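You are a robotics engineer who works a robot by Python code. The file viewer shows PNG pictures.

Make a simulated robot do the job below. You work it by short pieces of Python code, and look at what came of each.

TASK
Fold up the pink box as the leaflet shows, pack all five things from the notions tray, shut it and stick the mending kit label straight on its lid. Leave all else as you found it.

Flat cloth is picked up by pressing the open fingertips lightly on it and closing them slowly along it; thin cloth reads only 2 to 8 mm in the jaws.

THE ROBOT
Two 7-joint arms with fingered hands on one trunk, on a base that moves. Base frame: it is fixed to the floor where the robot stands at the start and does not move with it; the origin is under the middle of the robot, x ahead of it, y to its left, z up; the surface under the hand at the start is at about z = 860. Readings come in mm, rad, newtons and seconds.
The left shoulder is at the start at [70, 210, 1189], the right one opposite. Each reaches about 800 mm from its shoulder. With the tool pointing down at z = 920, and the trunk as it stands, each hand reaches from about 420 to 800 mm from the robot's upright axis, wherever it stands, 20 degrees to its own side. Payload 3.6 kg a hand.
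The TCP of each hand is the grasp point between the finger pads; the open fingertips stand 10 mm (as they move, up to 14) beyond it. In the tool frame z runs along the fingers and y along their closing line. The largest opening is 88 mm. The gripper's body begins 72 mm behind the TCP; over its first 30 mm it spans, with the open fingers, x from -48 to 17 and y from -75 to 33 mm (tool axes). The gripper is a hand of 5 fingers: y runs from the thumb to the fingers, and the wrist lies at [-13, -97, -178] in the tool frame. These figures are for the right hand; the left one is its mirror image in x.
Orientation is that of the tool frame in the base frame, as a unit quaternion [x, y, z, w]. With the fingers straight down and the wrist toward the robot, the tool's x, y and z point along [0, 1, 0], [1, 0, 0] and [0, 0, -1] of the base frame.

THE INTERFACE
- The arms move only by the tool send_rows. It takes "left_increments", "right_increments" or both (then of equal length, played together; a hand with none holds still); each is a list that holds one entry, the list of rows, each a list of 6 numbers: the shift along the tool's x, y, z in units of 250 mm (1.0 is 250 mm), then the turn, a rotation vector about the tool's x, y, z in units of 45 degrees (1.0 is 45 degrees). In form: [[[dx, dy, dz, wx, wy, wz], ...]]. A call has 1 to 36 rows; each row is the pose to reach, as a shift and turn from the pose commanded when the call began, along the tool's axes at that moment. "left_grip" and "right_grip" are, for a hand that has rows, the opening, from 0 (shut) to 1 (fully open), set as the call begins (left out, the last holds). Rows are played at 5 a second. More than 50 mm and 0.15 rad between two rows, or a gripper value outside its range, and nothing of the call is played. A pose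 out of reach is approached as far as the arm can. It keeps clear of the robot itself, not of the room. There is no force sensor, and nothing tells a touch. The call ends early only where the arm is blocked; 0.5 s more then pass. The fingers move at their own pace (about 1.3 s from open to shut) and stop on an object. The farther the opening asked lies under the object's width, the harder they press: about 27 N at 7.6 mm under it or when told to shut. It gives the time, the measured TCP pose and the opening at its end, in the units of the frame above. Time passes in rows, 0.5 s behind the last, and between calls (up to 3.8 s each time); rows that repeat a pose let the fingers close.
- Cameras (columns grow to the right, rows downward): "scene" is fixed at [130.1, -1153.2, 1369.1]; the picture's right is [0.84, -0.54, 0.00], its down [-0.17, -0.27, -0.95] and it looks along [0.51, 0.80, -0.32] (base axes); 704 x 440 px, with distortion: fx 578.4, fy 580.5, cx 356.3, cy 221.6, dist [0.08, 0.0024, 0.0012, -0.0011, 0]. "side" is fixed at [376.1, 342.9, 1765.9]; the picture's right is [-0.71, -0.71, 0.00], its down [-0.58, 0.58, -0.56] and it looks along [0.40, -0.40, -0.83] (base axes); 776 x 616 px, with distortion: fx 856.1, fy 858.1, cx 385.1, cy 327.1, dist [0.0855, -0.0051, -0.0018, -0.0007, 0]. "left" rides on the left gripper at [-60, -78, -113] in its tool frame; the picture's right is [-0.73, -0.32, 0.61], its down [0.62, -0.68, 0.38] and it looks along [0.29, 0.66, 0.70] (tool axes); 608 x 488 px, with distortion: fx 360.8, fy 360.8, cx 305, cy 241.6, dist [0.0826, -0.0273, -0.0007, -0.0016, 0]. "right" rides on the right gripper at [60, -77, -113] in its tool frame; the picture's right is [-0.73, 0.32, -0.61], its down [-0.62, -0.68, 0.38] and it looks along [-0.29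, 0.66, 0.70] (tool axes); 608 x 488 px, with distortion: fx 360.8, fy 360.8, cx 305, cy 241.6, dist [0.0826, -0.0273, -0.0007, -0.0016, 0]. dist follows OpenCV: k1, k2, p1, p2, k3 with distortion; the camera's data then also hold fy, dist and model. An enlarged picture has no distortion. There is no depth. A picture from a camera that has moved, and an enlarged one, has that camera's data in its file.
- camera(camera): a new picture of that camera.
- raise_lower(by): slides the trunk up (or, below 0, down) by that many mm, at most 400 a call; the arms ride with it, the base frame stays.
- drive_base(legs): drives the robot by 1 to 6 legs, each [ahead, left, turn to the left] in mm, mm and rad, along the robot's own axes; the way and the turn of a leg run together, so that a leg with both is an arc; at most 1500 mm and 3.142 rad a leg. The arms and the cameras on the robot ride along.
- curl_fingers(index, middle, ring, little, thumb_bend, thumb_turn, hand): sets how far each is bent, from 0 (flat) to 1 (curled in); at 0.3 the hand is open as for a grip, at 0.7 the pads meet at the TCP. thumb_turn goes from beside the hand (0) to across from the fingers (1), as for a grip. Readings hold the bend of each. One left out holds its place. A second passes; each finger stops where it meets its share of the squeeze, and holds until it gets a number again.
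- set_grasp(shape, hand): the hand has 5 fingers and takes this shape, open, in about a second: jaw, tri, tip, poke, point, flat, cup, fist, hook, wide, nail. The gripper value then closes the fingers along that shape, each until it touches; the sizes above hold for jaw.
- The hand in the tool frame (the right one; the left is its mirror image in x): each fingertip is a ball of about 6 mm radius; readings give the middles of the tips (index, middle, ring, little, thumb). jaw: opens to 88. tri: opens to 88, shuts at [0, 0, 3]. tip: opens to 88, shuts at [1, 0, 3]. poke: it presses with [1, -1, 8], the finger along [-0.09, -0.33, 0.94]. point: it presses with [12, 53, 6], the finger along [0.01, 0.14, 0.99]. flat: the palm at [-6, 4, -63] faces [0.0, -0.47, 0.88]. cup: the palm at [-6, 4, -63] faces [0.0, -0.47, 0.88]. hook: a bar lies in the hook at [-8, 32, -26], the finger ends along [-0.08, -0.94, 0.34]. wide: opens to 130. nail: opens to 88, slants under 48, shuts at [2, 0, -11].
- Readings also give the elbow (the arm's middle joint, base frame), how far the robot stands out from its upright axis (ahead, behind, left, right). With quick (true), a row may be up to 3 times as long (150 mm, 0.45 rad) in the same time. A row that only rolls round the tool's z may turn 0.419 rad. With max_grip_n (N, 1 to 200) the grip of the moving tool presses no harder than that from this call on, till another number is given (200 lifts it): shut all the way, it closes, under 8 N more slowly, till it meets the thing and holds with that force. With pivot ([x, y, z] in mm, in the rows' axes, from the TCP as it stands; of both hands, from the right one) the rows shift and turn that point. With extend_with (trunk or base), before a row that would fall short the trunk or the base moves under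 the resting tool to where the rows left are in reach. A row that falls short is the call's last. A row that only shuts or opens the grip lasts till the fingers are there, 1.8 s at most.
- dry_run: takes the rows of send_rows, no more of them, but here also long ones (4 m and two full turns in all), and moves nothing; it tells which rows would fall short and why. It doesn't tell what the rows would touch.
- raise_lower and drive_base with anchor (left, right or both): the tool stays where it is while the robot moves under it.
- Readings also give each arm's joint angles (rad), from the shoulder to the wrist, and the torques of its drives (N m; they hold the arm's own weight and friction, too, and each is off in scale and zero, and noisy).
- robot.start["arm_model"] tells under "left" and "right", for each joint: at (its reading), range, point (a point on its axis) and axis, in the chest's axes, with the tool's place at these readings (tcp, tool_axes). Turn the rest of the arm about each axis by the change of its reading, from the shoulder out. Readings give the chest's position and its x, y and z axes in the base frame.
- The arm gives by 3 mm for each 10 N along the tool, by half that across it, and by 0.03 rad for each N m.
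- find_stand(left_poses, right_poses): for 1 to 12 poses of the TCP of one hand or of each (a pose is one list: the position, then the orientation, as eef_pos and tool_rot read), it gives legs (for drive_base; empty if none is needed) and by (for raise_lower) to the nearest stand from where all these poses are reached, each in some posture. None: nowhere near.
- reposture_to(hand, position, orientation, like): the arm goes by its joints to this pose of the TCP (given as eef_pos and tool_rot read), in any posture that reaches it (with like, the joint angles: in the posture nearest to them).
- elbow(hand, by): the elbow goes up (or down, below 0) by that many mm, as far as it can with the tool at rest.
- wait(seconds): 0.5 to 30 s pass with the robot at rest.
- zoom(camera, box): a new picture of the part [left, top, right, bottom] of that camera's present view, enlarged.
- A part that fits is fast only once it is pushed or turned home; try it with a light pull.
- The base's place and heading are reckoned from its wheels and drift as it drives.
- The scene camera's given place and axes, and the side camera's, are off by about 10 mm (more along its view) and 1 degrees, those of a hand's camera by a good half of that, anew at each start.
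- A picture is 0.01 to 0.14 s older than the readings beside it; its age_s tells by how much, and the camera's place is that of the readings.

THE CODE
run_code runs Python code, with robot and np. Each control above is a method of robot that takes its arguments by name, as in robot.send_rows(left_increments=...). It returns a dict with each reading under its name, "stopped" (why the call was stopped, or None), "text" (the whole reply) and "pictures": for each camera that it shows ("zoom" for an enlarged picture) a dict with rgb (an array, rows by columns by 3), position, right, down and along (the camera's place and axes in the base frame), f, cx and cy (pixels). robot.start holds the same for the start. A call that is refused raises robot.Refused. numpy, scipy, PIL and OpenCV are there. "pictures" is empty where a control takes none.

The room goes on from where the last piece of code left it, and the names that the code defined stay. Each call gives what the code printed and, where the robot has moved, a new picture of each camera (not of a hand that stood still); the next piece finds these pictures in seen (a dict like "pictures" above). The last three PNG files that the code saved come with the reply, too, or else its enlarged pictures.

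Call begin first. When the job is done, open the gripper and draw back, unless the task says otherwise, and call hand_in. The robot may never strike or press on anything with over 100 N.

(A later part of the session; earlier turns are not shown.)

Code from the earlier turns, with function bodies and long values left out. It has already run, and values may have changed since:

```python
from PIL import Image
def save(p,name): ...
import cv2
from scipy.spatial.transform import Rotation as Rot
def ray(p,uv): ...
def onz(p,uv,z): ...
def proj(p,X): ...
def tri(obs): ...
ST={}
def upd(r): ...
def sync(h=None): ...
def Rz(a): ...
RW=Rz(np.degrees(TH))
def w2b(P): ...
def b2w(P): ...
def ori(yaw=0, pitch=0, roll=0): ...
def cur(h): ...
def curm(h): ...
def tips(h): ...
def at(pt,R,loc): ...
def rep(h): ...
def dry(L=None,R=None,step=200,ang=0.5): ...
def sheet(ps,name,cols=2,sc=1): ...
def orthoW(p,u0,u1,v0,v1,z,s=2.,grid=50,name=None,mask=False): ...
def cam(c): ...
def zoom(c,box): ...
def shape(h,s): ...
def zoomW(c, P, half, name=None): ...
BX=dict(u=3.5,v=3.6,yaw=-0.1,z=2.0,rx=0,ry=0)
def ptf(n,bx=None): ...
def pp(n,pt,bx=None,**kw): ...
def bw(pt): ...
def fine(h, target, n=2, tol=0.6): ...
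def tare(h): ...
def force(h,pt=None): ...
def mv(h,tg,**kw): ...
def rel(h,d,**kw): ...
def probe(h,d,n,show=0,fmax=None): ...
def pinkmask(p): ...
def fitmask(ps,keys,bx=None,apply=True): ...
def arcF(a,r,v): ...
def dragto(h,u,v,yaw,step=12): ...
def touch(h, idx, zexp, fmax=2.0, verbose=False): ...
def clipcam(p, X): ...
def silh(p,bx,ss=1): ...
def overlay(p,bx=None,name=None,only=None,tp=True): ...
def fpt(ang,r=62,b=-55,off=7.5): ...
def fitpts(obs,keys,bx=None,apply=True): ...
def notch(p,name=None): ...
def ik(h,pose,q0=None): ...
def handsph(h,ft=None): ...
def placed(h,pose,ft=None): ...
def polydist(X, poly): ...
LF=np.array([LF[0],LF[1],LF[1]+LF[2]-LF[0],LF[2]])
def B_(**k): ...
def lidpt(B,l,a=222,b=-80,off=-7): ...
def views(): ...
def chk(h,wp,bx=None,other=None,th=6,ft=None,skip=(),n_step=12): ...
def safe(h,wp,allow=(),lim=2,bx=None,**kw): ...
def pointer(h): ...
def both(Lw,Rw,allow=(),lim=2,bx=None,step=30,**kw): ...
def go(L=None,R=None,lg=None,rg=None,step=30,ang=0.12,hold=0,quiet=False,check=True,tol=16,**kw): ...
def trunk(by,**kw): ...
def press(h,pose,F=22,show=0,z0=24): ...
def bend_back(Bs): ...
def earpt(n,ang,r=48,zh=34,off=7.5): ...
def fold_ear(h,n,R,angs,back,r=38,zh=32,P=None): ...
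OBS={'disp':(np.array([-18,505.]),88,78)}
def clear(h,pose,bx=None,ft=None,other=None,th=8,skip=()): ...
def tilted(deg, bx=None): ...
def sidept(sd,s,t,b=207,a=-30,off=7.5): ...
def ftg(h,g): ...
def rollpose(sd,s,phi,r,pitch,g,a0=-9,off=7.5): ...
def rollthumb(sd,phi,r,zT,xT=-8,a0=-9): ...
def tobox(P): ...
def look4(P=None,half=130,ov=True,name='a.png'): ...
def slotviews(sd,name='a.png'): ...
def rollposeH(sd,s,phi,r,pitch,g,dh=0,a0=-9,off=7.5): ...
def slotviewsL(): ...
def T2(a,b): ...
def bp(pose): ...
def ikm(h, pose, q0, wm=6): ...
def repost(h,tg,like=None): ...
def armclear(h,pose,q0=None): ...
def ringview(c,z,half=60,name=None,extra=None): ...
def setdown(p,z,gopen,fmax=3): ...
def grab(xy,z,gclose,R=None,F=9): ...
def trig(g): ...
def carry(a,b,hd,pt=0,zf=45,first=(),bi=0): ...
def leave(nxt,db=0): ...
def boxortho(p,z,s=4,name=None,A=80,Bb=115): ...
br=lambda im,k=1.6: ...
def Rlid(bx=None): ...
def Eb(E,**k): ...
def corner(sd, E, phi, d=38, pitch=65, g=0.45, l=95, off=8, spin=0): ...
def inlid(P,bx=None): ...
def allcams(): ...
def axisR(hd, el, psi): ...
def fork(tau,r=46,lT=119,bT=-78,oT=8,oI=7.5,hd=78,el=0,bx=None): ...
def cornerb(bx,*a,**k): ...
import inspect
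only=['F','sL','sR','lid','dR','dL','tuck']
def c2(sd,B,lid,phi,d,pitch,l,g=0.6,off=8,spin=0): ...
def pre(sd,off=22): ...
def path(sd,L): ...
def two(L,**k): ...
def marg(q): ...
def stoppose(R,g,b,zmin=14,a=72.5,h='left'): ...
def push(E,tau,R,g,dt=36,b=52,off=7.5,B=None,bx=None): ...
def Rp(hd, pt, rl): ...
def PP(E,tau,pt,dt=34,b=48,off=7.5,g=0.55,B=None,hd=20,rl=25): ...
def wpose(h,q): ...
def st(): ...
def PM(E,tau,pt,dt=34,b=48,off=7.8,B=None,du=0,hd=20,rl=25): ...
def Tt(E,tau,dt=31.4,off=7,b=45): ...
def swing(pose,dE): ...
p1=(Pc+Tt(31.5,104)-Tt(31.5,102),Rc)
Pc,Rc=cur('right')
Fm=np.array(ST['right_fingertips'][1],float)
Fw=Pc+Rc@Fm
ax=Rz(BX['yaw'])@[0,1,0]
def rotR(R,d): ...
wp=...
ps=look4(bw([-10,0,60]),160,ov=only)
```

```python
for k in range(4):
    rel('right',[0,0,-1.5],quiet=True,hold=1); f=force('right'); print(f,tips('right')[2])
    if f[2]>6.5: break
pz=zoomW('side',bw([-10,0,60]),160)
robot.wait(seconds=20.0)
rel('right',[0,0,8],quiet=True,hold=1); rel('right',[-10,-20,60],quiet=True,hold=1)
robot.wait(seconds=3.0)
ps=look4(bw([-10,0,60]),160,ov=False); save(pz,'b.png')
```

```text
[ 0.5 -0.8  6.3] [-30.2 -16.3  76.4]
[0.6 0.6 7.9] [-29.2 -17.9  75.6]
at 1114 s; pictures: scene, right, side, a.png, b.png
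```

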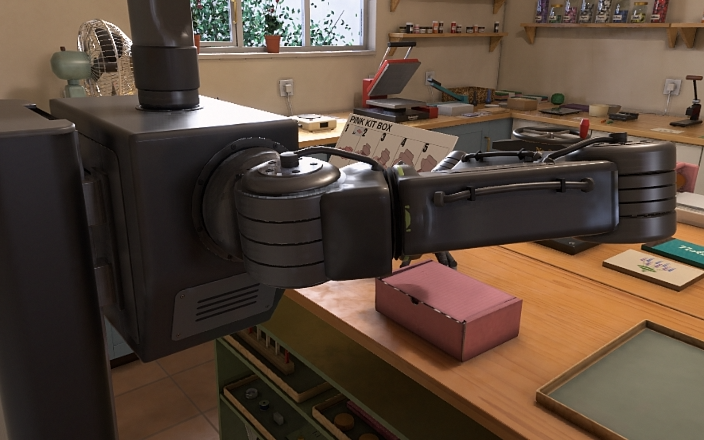

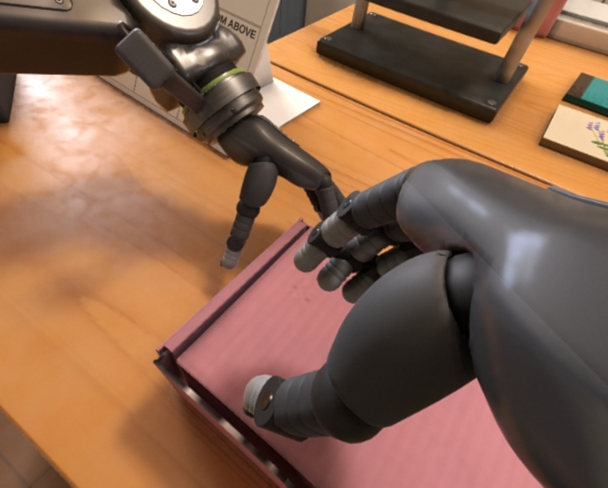

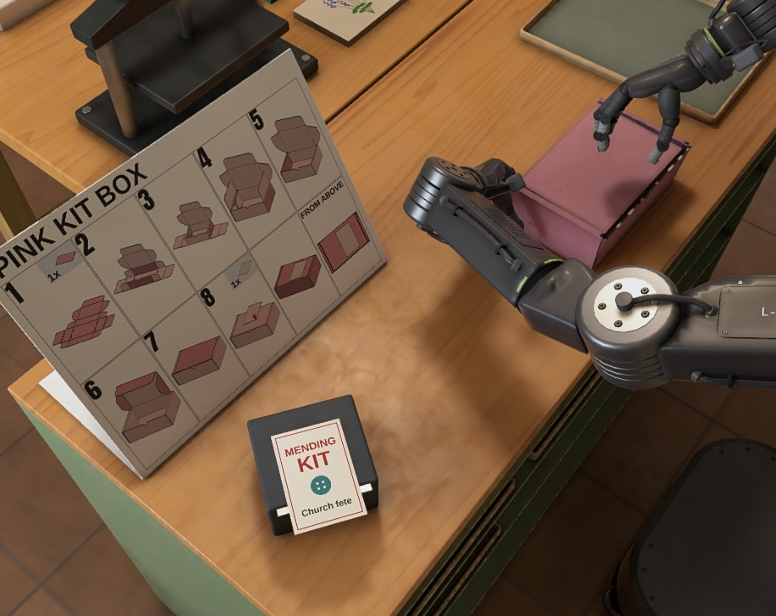

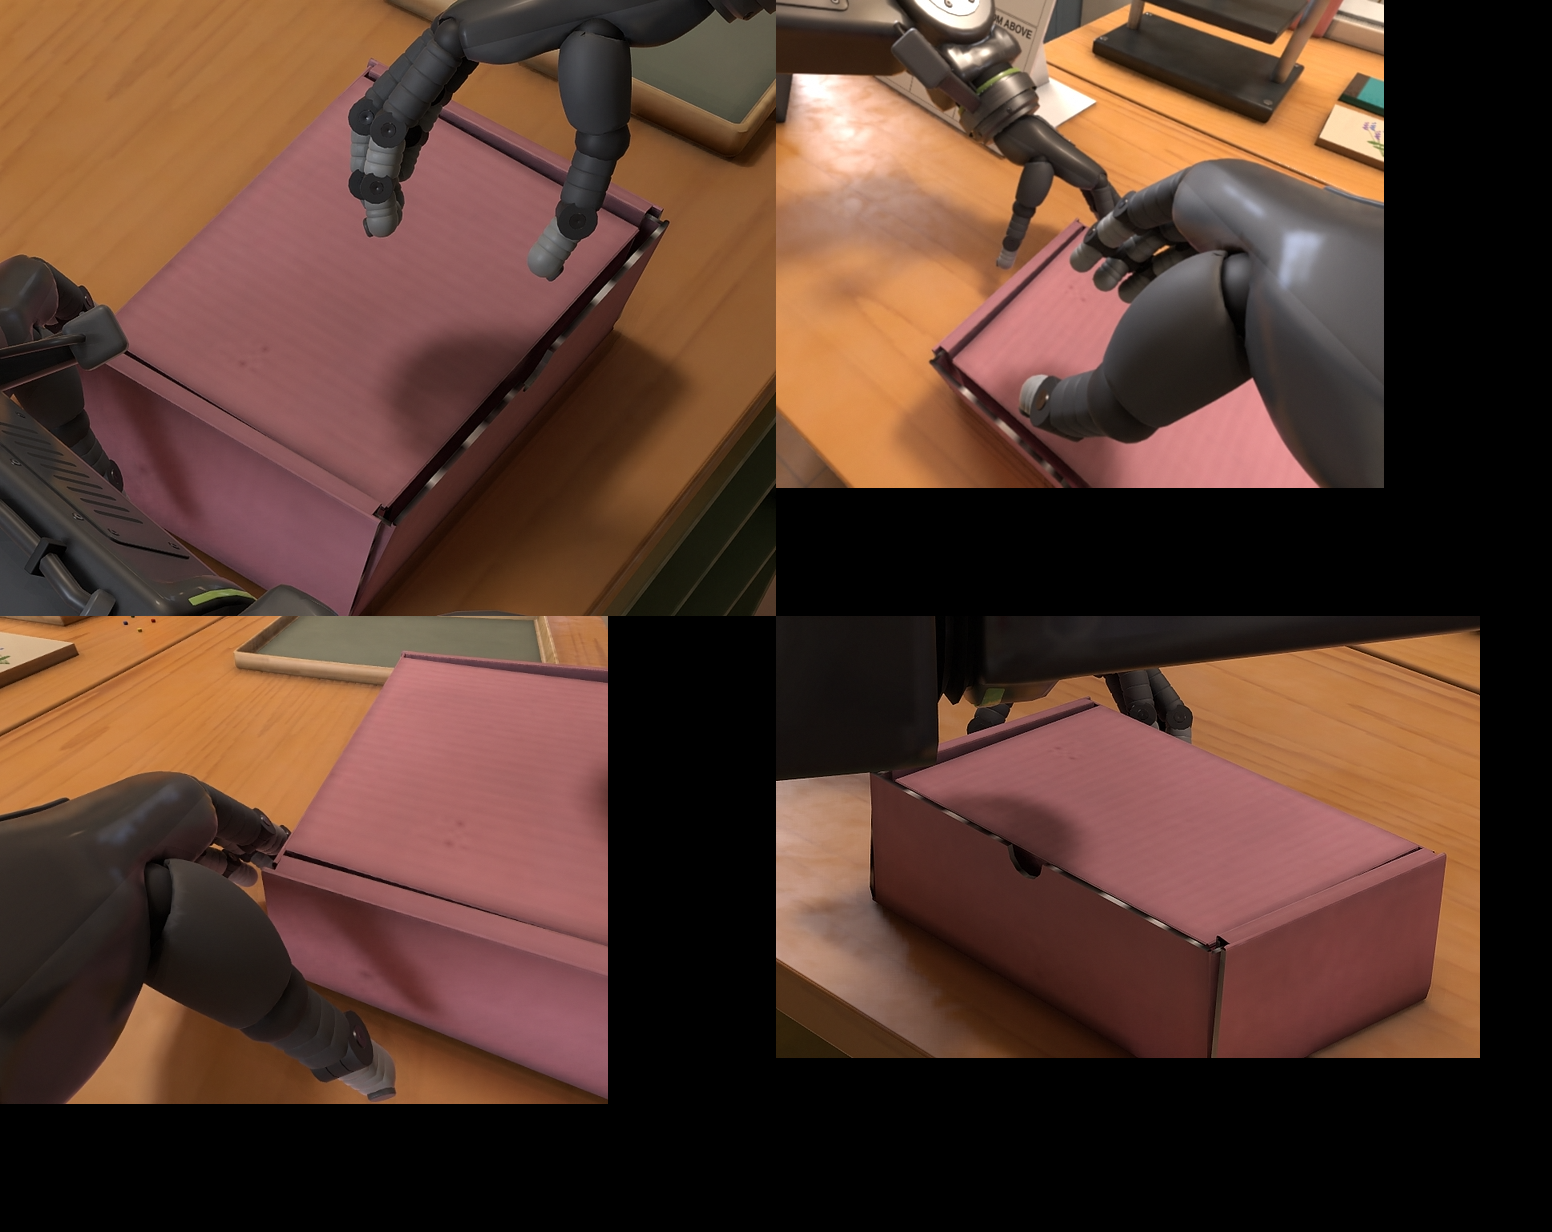

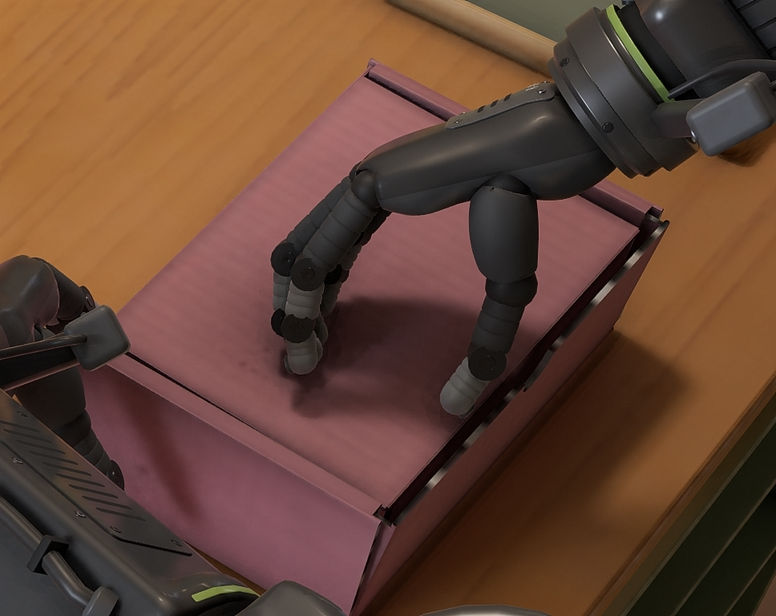

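```python
Pc,Rc=cur('left')
safe('left',[(Pc+[14,8,5],Rc),(Pc+[16,45,50],Rc),(Pc+[-30,90,110],Rc)],step=20,lim=0)
safe('right',[(np.array([-90,-260,200.]),Rp(25,0,15))],step=30)
z1=zoomW('side',[-35,510,76],110); z2=zoomW('scene',[-35,510,76],130); z3=zoomW('side',bw([0,0,60]),160)
sheet([z1,z2,z3],'a.png')
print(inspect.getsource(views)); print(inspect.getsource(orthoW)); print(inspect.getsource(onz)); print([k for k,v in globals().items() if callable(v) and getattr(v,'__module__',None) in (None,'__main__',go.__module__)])
```

```text
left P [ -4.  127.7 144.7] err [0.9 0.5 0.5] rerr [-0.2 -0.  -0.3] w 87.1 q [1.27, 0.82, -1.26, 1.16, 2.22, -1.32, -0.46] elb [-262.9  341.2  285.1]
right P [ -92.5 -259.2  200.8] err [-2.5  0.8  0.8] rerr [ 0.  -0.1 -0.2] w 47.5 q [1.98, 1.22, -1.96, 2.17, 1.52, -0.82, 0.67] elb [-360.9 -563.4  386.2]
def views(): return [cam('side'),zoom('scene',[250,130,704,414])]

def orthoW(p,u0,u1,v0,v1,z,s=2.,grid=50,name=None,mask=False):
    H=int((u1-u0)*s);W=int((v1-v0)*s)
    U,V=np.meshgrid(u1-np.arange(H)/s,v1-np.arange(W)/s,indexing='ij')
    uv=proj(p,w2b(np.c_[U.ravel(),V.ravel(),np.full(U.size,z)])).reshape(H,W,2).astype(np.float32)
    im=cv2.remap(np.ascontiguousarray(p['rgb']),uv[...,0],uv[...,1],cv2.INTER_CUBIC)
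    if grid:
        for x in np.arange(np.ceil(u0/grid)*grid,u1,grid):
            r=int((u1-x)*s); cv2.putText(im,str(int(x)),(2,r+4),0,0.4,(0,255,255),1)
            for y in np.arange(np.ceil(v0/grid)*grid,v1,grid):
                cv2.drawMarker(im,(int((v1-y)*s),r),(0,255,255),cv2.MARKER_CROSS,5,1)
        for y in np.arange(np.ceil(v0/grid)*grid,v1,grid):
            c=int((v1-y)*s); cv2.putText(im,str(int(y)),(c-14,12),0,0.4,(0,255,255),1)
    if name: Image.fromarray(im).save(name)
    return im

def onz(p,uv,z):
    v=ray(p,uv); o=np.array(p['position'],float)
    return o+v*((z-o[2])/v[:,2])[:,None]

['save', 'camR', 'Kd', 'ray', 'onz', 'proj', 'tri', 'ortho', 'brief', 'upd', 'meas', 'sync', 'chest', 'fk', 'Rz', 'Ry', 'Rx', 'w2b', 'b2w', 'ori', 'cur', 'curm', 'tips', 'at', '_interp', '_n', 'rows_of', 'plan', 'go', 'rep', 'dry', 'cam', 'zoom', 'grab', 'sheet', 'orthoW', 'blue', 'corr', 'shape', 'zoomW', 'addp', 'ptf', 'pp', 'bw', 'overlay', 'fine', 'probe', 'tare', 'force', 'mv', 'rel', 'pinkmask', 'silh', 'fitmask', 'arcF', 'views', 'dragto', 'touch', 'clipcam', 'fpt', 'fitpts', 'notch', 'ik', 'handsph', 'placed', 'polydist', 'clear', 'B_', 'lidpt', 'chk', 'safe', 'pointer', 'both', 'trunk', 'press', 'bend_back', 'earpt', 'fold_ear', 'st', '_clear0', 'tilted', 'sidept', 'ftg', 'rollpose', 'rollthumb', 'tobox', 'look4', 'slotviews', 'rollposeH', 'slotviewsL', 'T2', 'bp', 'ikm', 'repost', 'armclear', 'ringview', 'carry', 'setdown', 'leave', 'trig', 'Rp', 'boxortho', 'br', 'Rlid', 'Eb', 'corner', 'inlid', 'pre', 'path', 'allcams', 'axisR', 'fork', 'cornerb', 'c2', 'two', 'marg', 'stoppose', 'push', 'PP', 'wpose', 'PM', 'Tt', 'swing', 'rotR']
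at 1118 s; pictures: scene, right, left, side, a.png
```

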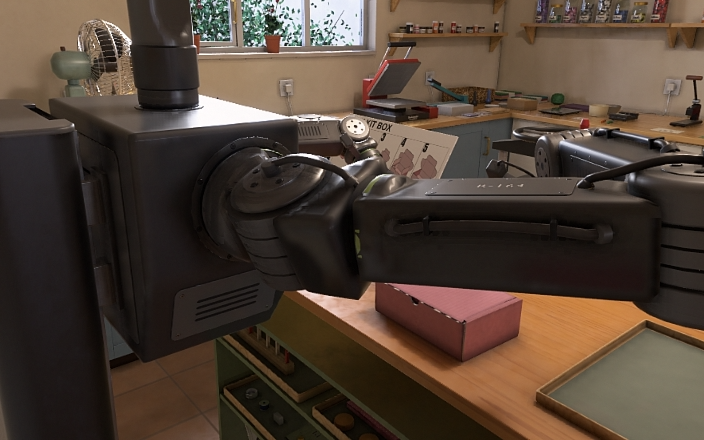

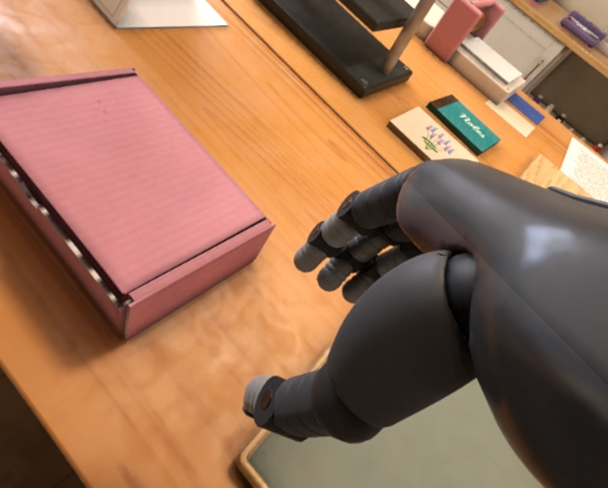

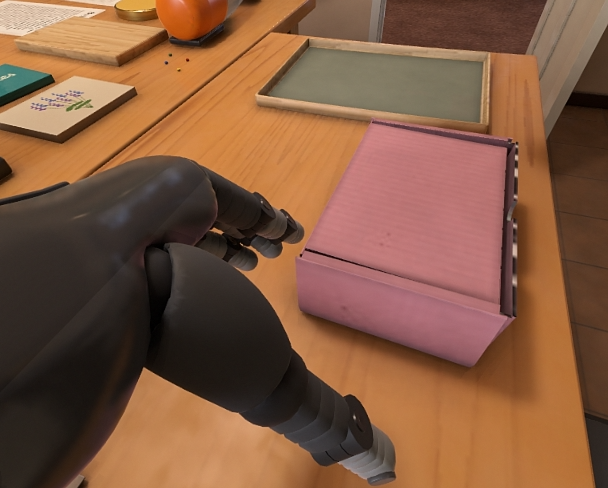

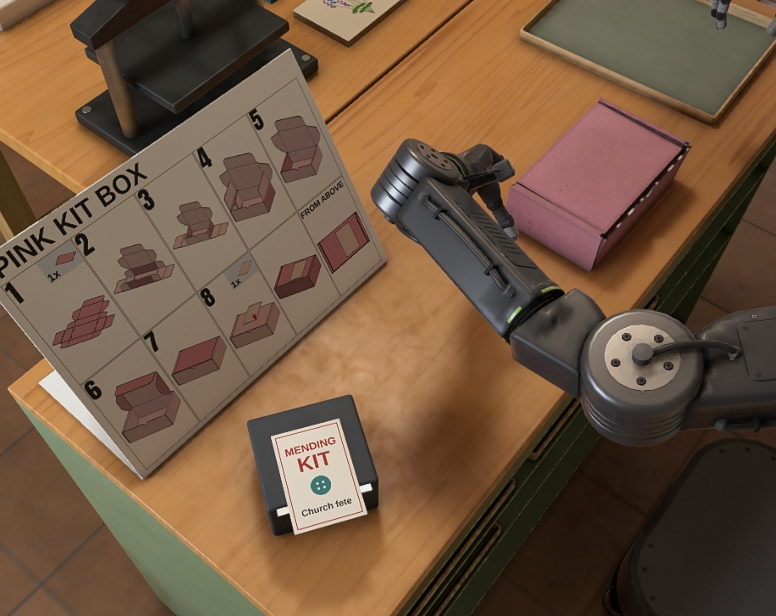

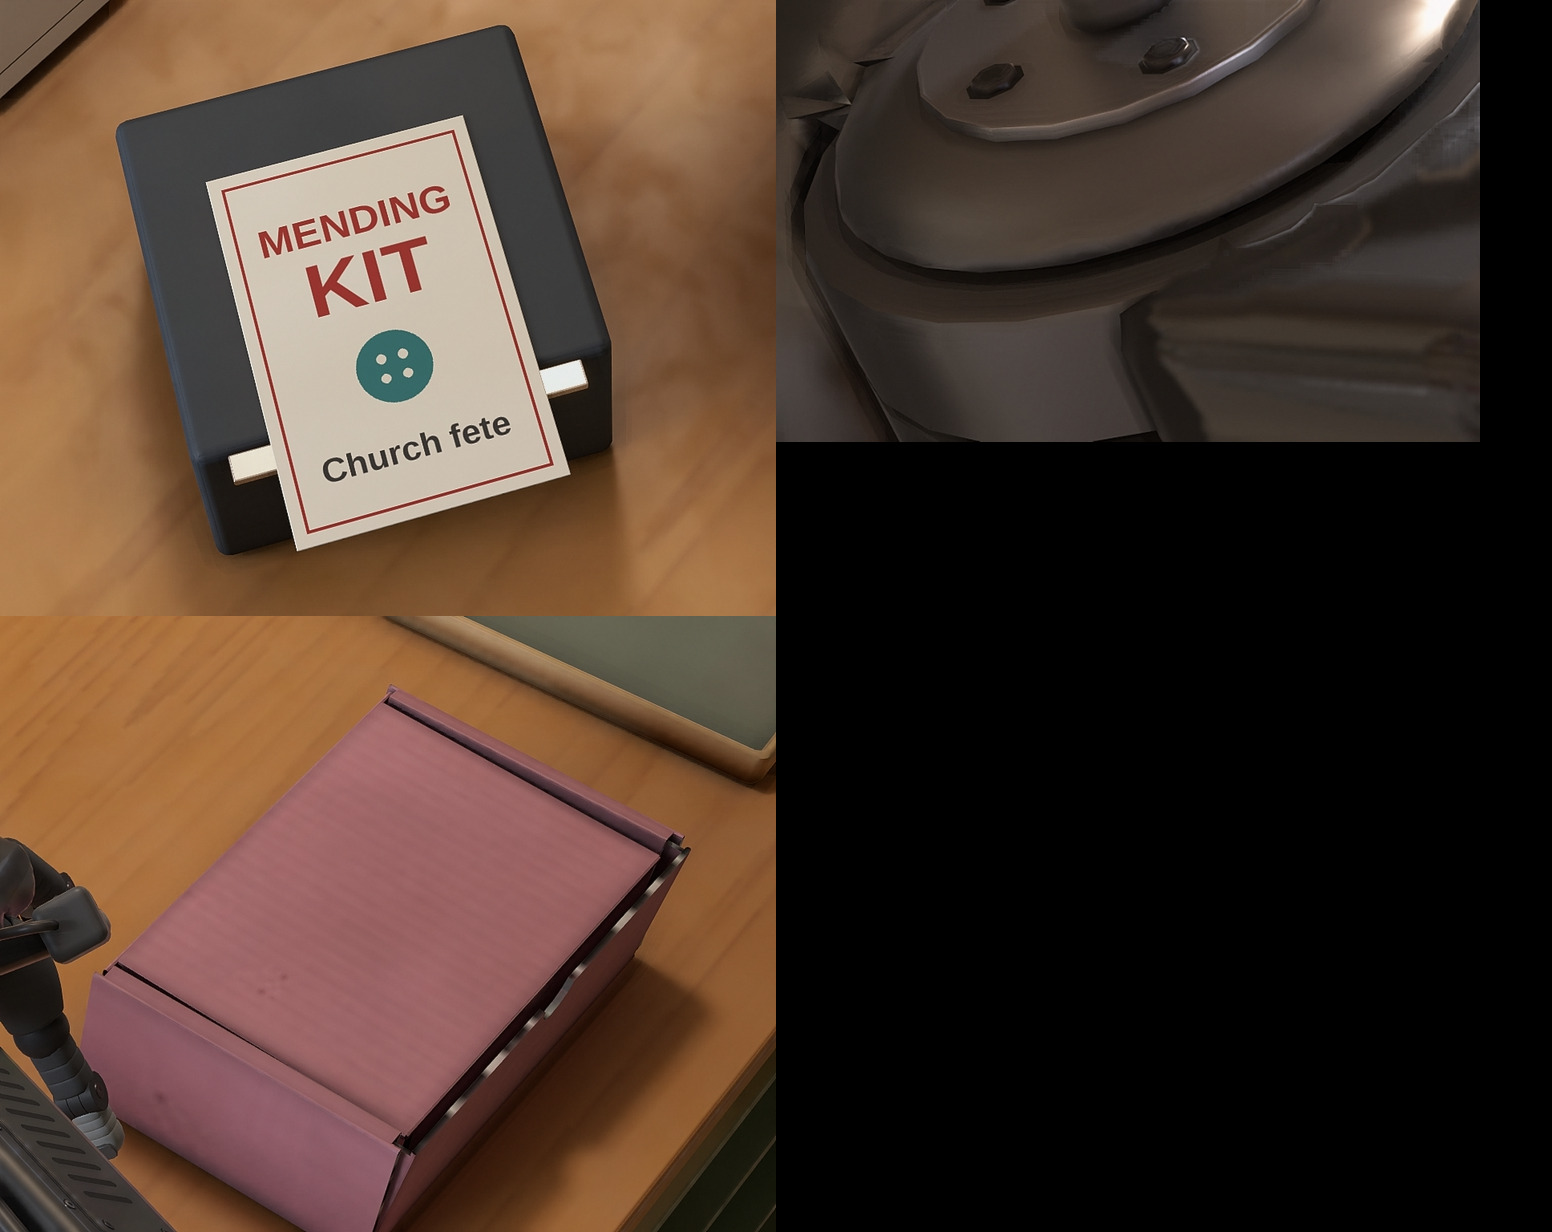

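```python
za=zoom('side',[290,170,400,290]); zb=zoom('side',[205,245,335,365])
sheet([za,zb],'a.png')
print({k:ST[k] for k in ST if not k.startswith(('left_','right_')) and k not in('pictures','text')})
print(OBS)
```

```text
{'stopped': None, 'time_s': 1118.2, 'trunk travel left (down, up)': [-741.0, 199.0], 'robot x, y, heading': [247.5, -514.5, 0.109], 'stands out': [628.0, 267.0, 483.0, 560.0], 'chest position': [249.1, -513.6, 1207.5], 'chest axes': [[0.994, 0.1092, -0.0013], [-0.1092, 0.994, 0.0001], [0.0013, 0.0, 1.0]], "left joints allow a turn about the tool's z of": [0.175, -2.094], "right joints allow a turn about the tool's z of": [2.094, -1.571], 'left hand out of reach, approached as far as the arm can': 'row 1 (row 1: joint 4 at its end (1 is at the shoulder); short by 4.0 mm and 0.0 rad)'}
{'disp': (array([-18., 505.]), 88, 78)}
at 1118 s; pictures: a.png
```

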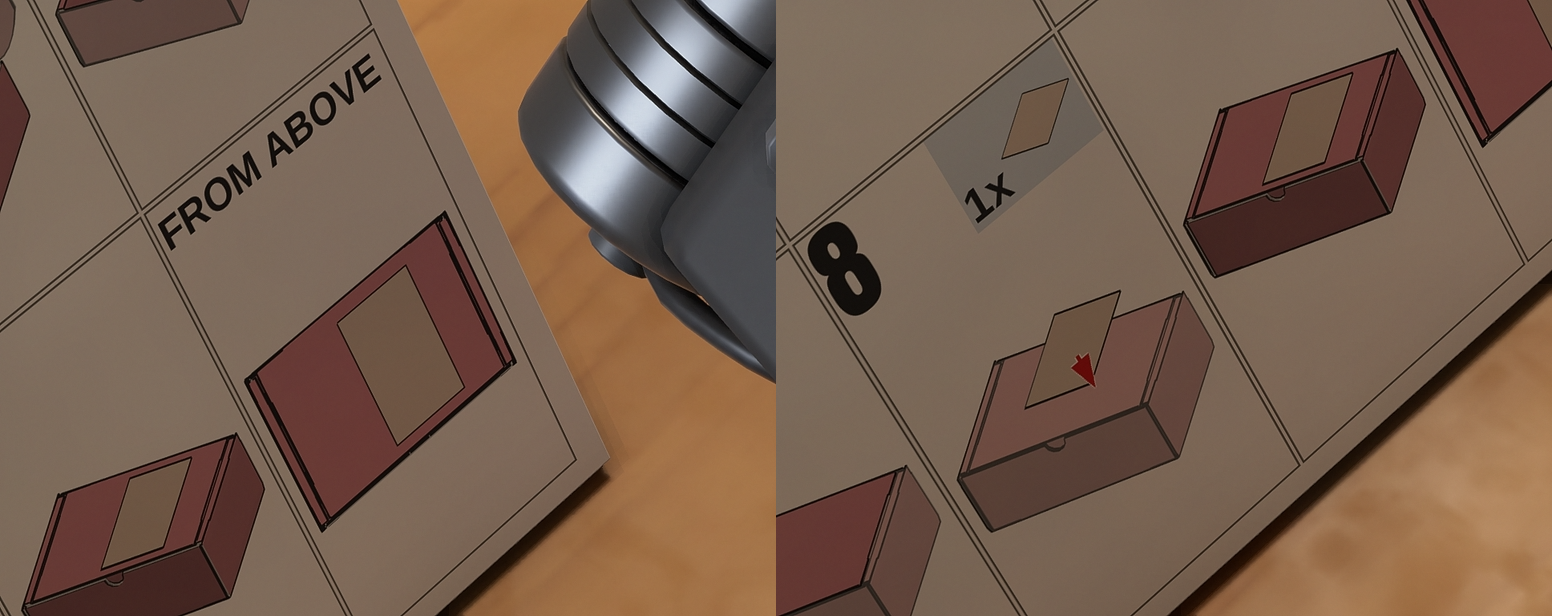

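```python
za=zoom('side',[305,200,385,280]); print(za['rgb'].shape)
e1=LF[1]-LF[0];e1/=np.linalg.norm(e1);e2=LF[3]-LF[0];e2-=e1*(e1@e2);e2/=np.linalg.norm(e2); n=np.cross(e1,e2); print(LF,e1,e2)
H,W=za['rgb'].shape[:2]; d=ray(za,[(W/2,H/2)])[0]; o=np.array(za['position'],float); dW=b2w(o+d)-b2w(o); oW=b2w(o)
C=oW+dW*((LF[0]-oW)@n)/(dW@n); print(C)
ex=e1 if abs(e1[2])<abs(e2[2]) else e2; ey=e2 if ex is e1 else e1
if ex[1]>0: ex=-ex
if ey[2]>0: ey=-ey
s=9.; X,Y=np.meshgrid((np.arange(1000)-500)/s,(np.arange(800)-400)/s)
P=C+X.reshape(-1,1)*ex+Y.reshape(-1,1)*ey
uv=proj(za,w2b(P)).reshape(800,1000,2).astype(np.float32)
im=cv2.remap(np.ascontiguousarray(za['rgb']),uv[...,0],uv[...,1],cv2.INTER_CUBIC); im=np.clip(im*1.6,0,255).astype(np.uint8)
Image.fromarray(im).save('a.png')
```

```text
(616, 776, 3)
[[124.5 203.1   1.3]
 [272.6 191.7 266.1]
 [293.2 609.3 262.8]
 [145.1 620.6  -2. ]] [ 0.5 -0.   0.9] [0.1 1.  0. ]
[158.8 243.2  58.4]
at 1118 s; pictures: a.png
```

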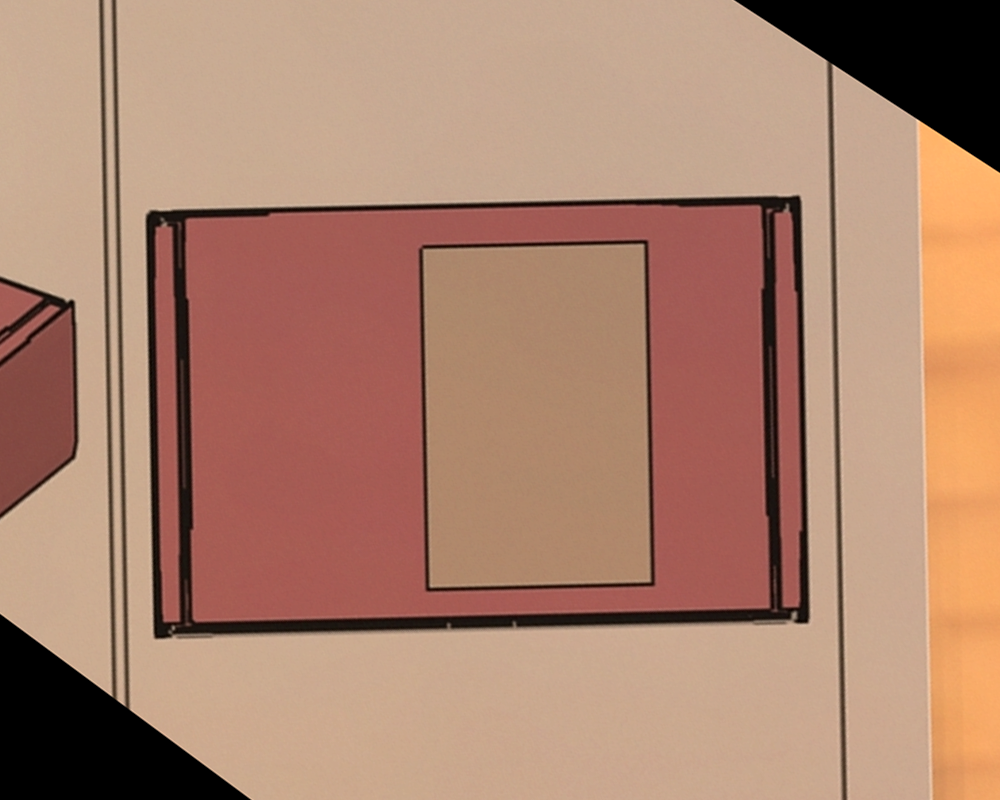

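```python
print(b2w([247.5,-514.5,860]), np.degrees(np.arctan2(RW[1,0],RW[0,0])), b2w([0,0,860]))
def ikat(h,pose,axis,dz,q0,hd=0):
    # IK as if the robot's axis stood at axis (W), trunk shifted by dz, turned by hd
    A0=b2w(list(ST['robot x, y, heading'][:2])+[860]); A0[2]=0
    Q=Rz(-hd); P=Q@(pose[0]-np.r_[axis,0])+A0-[0,0,dz]
    return ikm(h,(P,Q@pose[1]),np.array(q0,float))
WP=(np.array([-74,541,76.]),ori(-35,84)); WQ=(np.array([-78,-84,100.]),ori(-2,68))
for dz in (0,-120,-220):
    for ax_ in ((-700,550),(-740,600),(-760,500)):
        q,e=ikat('left',WP,ax_,dz,[0.2,0.3,-0.3,1.7,0.5,0.5,0]); print('pick',dz,ax_,np.round(q,2).tolist(),round(e,1),round(marg(q),2))
    for ax_ in ((-700,-100),(-740,-150),(-700,-200)):
        q,e=ikat('left',WQ,ax_,dz,[0.2,0.3,-0.3,1.7,0.5,0.5,0]); print('place',dz,ax_,np.round(q,2).tolist(),round(e,1),round(marg(q),2))
```

```text
[-554.   -74.1    0. ] 6.302535746439055 [-743.5  464.4    0. ]
pick 0 (-700, 550) [0.52, 0.19, -0.83, 1.04, 0.47, 0.78, 0.05] 0.0 0.59
pick 0 (-740, 600) [0.74, -0.03, -0.94, 0.6, 0.54, 0.94, 0.08] 0.0 0.37
pick 0 (-760, 500) [0.72, 0.13, -0.79, 0.62, 0.33, 0.96, 0.31] 0.0 0.45
place 0 (-700, -100) [0.35, 0.1, -0.73, 1.51, 1.63, 0.69, -1.46] 0.0 0.5
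place 0 (-740, -150) [0.41, 0.15, -0.63, 1.42, 1.6, 0.57, -1.34] 0.0 0.56
place 0 (-700, -200) [0.23, 0.26, -0.52, 1.65, 1.64, 0.5, -1.4] 0.0 0.66
pick -120 (-700, 550) [0.53, 0.28, -0.73, 1.49, 0.67, 0.39, -0.15] 0.0 0.68
pick -120 (-740, 600) [0.73, 0.16, -0.88, 1.2, 0.81, 0.51, -0.21] 0.0 0.56
pick -120 (-760, 500) [0.7, 0.32, -0.76, 1.21, 0.52, 0.52, 0.17] 0.0 0.73
place -120 (-700, -100) [0.48, 0.11, -0.71, 1.79, -1.01, -0.77, 1.14] 0.0 0.52
place -120 (-740, -150) [0.51, 0.18, -0.59, 1.71, -0.93, -0.63, 1.16] 0.0 0.58
place -120 (-700, -200) [0.32, 0.21, -0.41, 1.93, -0.77, -0.55, 0.93] 0.0 0.58
pick -220 (-700, 550) [0.56, 0.18, -0.52, 1.69, 0.57, 0.04, -0.1] 0.0 0.59
pick -220 (-740, 600) [0.75, 0.12, -0.69, 1.42, 1.0, 0.2, -0.48] 0.0 0.52
pick -220 (-760, 500) [0.77, 0.35, -0.67, 1.43, 0.63, 0.24, 0.1] 0.0 0.76
place -220 (-700, -100) [0.65, 0.06, -0.65, 1.9, -0.71, -0.92, 0.81] 0.0 0.46
place -220 (-740, -150) [0.69, 0.16, -0.56, 1.82, -0.59, -0.79, 0.83] 0.0 0.56
place -220 (-700, -200) [0.53, 0.21, -0.41, 2.04, -0.44, -0.79, 0.64] 0.0 0.47
at 1118 s; pictures: none, as the robot has not moved
```

```python
def drive(legs):
    r=upd(robot.drive_base(legs=legs)); sync(); print(r['stopped'],b2w(list(r['robot x, y, heading'][:2])+[860]),np.degrees(r['robot x, y, heading'][2])-6.3)
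rel('left',[0,0,50],quiet=True)
drive([[-165,0,0]])
rep('left')
for via in ([(np.array([-130,110,220.]),ori(-35,40,-10))],[(np.array([-120,110,220.]),ori(-35,20,0))]):
    wp=via+[(np.array([-120,20,200.]),ori(-35,80))]
    print(dry(L=wp,step=100,ang=0.3).split('\n')[0])
```

```text
None [-718.6  -72.7    0. ] -0.1120558125871094
left P [-167.4  128.3  194.1] err [0. 0. 0.] rerr [0. 0. 0.] w 87.1 q [1.41, 0.84, -1.35, 1.18, 2.28, -1.34, -0.4] elb [-425.5  348.7  315.6]
every row is in reach
every row is in reach
at 1121 s; pictures: scene, right, left, side
```

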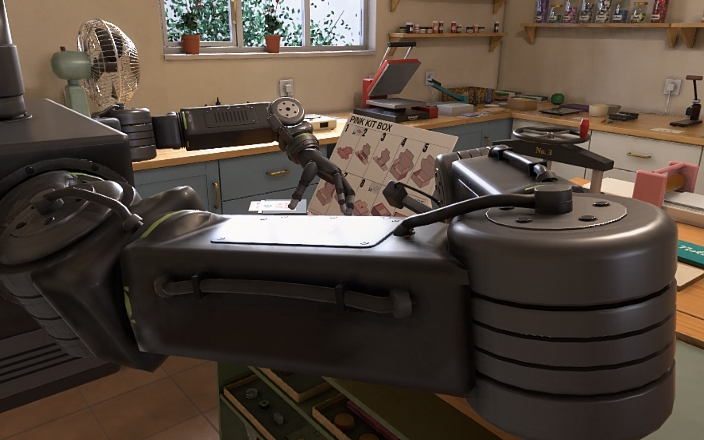

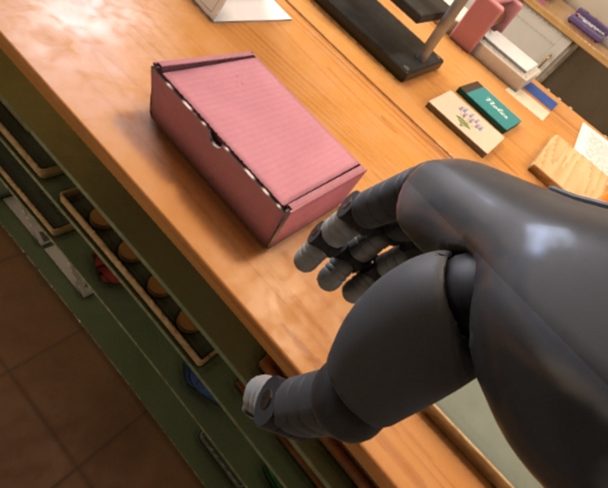

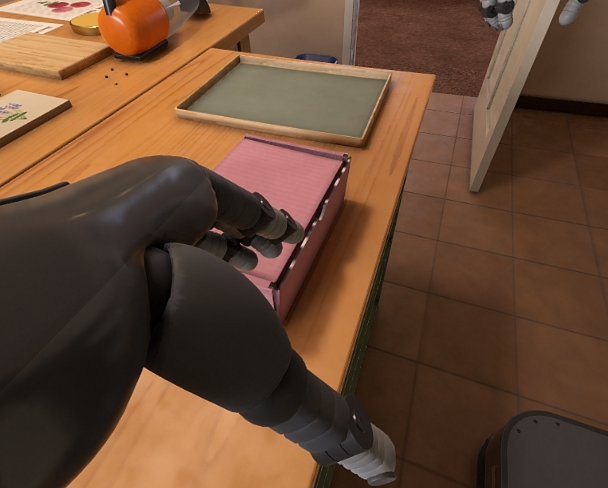

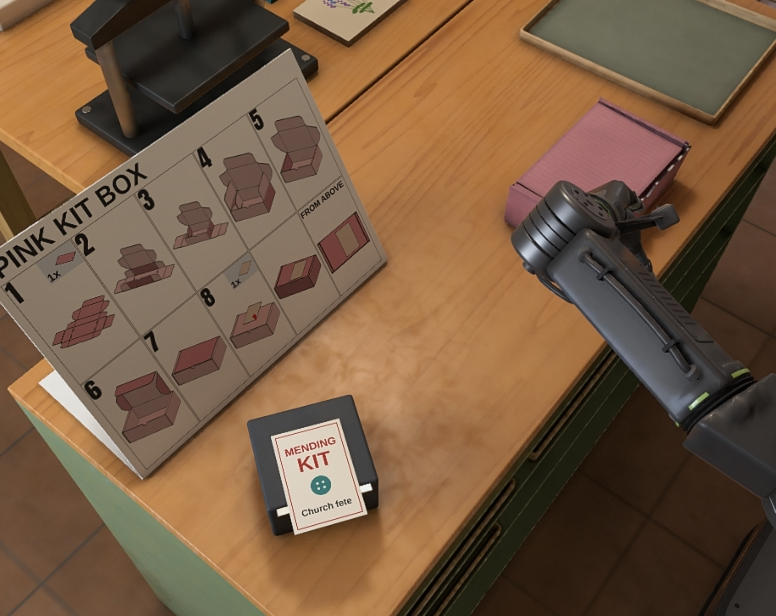

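```python
wp=[(np.array([-130,110,220.]),ori(-35,40,-10)),(np.array([-150,0,200.]),ori(-35,80))]
safe('left',wp,step=30)
shape('left','tri'); print(np.round(ST['left_fingertips'],1).tolist())
drive([[0,600,0]])
rep('left'); rep('right')
z1=zoomW('scene',[-45,520,70],130); z2=zoomW('side',[-60,540,76],140)
sheet([z1,overlay(z2,only=['lid'])],'a.png')
```

```text
left P [-152.2    0.4  201.7] err [-2.2  0.4  1.7] rerr [ 0.1 -0.1  0.2] w 87.1 q [0.22, 0.39, -0.4, 1.86, -0.12, 0.18, 0.62] elb [-558.7  242.6   69. ]
left tri [0.31, 0.3, 0.93, 0.92, 0.3, 0.97] [[-7.2, 48.1, 2.5], [7.0, 49.7, 2.6], [20.9, -6.3, -43.9], [31.3, -6.3, -45.4], [-0.5, -49.7, 0.5]] 87.5
[[-7.2, 48.1, 2.5], [7.0, 49.7, 2.6], [20.9, -6.3, -43.9], [31.3, -6.3, -45.4], [-0.5, -49.7, 0.5]]
None [-720.8  536.3    0. ] -0.5131262691786844
left P [-152.7  601.8  201.5] err [0. 0. 0.] rerr [0. 0. 0.] w 88.0 q [0.22, 0.39, -0.4, 1.86, -0.11, 0.18, 0.62] elb [-558.1  851.    68.7]
right P [-259.4  345.8  200.2] err [0. 0. 0.] rerr [0. 0. 0.] w 47.5 q [2.01, 1.22, -1.98, 2.17, 1.53, -0.81, 0.67] elb [-529.5   44.5  389.5]
at 1129 s; pictures: scene, right, left, side, a.png
```

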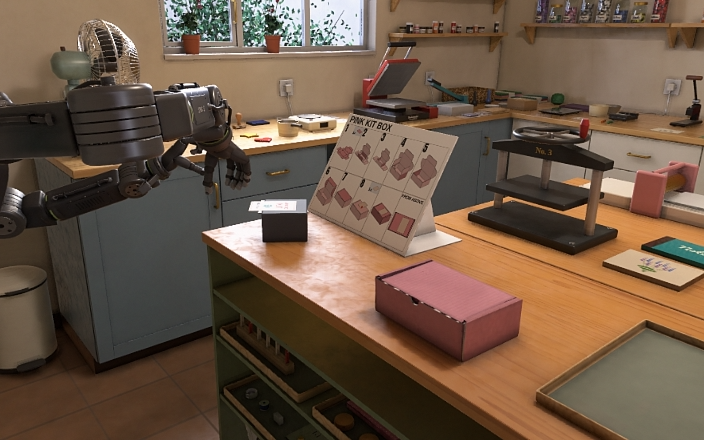

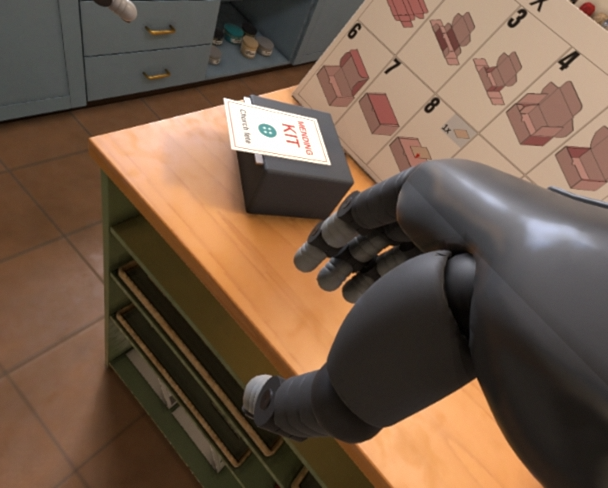

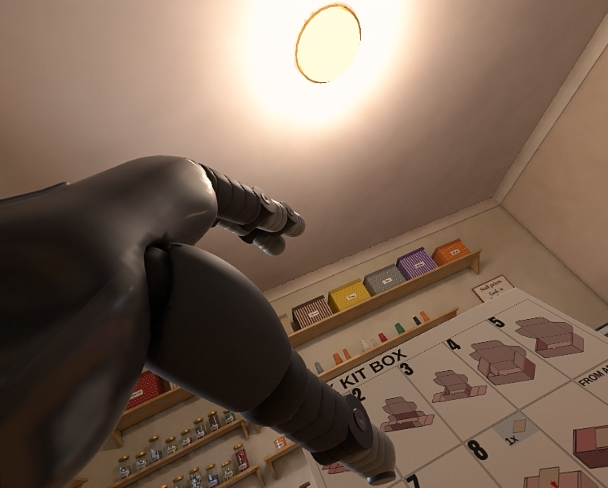

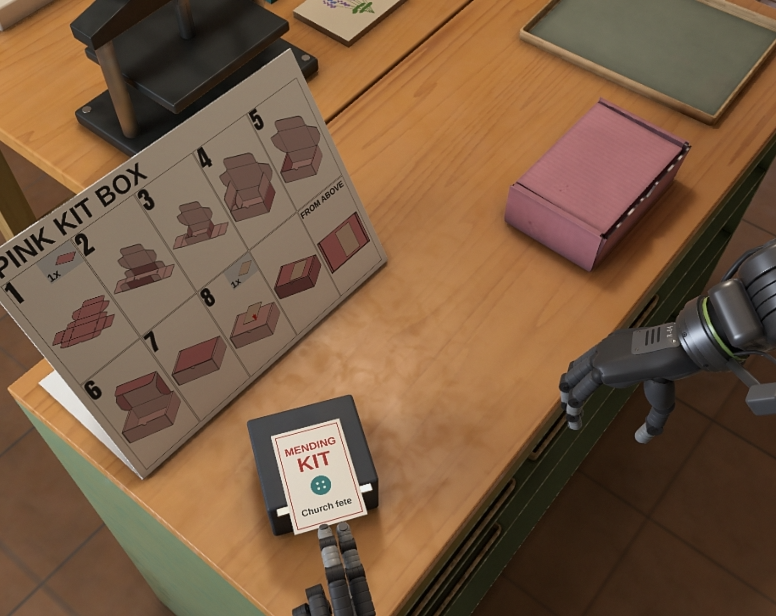

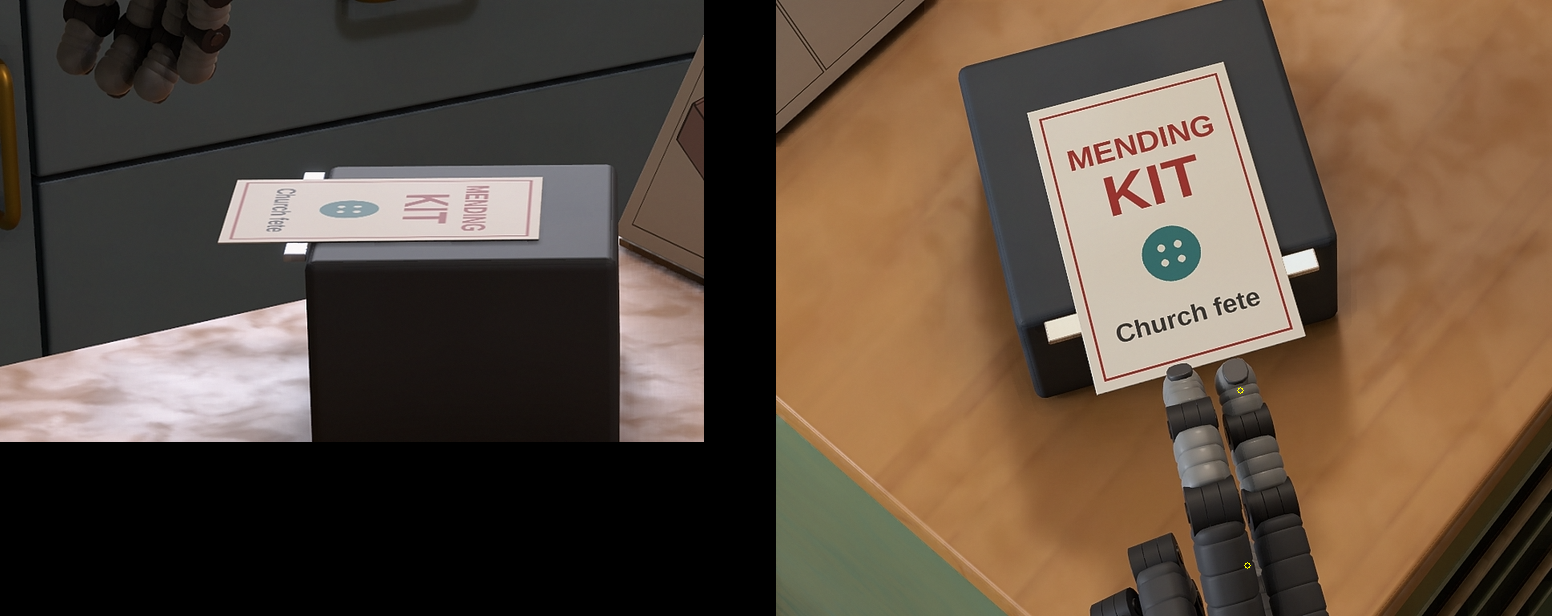

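```python
zr=zoomW('right',[-40,515,76],110); save(zr,'a.png')
Ls=[(1225-776,63),(1028-776,113),(1097-776,394),(1305-776,336)]  # top right, top left, bottom left, bottom right (as read)
Lc=[(539,240),(542,178),(237,180),(218,242)]
LB=[]
for a,b in zip(Ls,Lc):
    X,e=tri([(z2,a),(z1,b)]); LB.append(b2w(X)); print(b2w(X),e,proj(zr,X)[0].round(0))
LB=np.array(LB)
for a,b in (((1319-776,268),(284,255)),((1050-776,341),(303,173))):
    X,e=tri([(z2,a),(z1,b)]); print('plate',b2w(X),e)
```

```text
[-10.6 449.9  75.4] [0.7, 0.7] [476. 342.]
[ 33.1 513.1  75.3] [0.2, 0.2] [430. 200.]
[-61.2 578.   75.3] [0.6, 0.6] [146. 137.]
[-104.6  515.2   75.6] [0.7, 0.7] [170. 291.]
plate [-91.5 491.5  74.4] [0.8, 0.8]
plate [-34.8 574.   74.4] [0.3, 0.3]
at 1129 s; pictures: a.png
```

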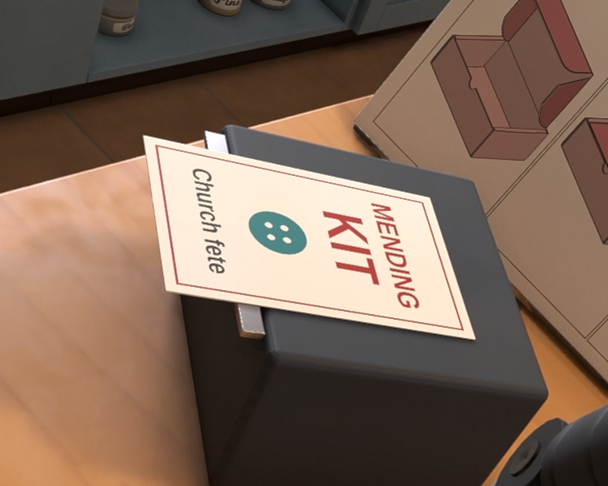

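```python
Lend=(LB[2]+LB[3])/2; Ltop=(LB[0]+LB[1])/2; ldir=(Ltop-Lend); Llen=np.linalg.norm(ldir); ldir/=Llen; lhd=np.degrees(np.arctan2(ldir[1],ldir[0])); print(Lend,Llen,lhd)
RP=ori(lhd,80); PG=at(Lend+ldir*11.5,RP,[0,0,3])
wp=[(PG[0]-ldir*70+[0,0,60],RP),(PG[0]-ldir*55,RP),(PG[0]-ldir*25,RP)]
print([clear('left',w,th=25,skip=('disp',)) for w in wp+[PG]])
print(dry(L=wp+[PG],step=60).split('\n')[0])
go(L=wp,lg=0.33,step=20,hold=1)
print(np.round(ST['left_fingertips'],1).tolist())
z1=zoomW('scene',PG[0],90); z2=zoomW('side',PG[0],90); zr=zoomW('right',PG[0],90)
sheet([overlay(p,only=['lid']) for p in (z1,z2,zr,cam('left'))],'a.png')
```

```text
[-82.9 546.6  75.5] 114.45164141455626 -34.68973458774964
[[], ['thumb-table 18'], ['thumb-table 18', 'wrist-table 13'], ['thumb-table 18', 'wrist-table 0']]
every row is in reach
left P [-97.2 554.5  79. ] err [-0.8 -1.5  3. ] rerr [-0.1 -0.1  0. ] w 29.7 q [0.34, 0.12, -0.42, 1.21, -0.16, 0.61, 0.45] elb [-520.9  769.3   64.8]
[[-7.0, 20.7, 3.1], [8.2, 20.8, 3.3], [21.7, -6.1, -45.2], [30.8, -7.5, -51.9], [0.0, -20.6, 1.5]]
at 1131 s; pictures: scene, left, side, a.png
```

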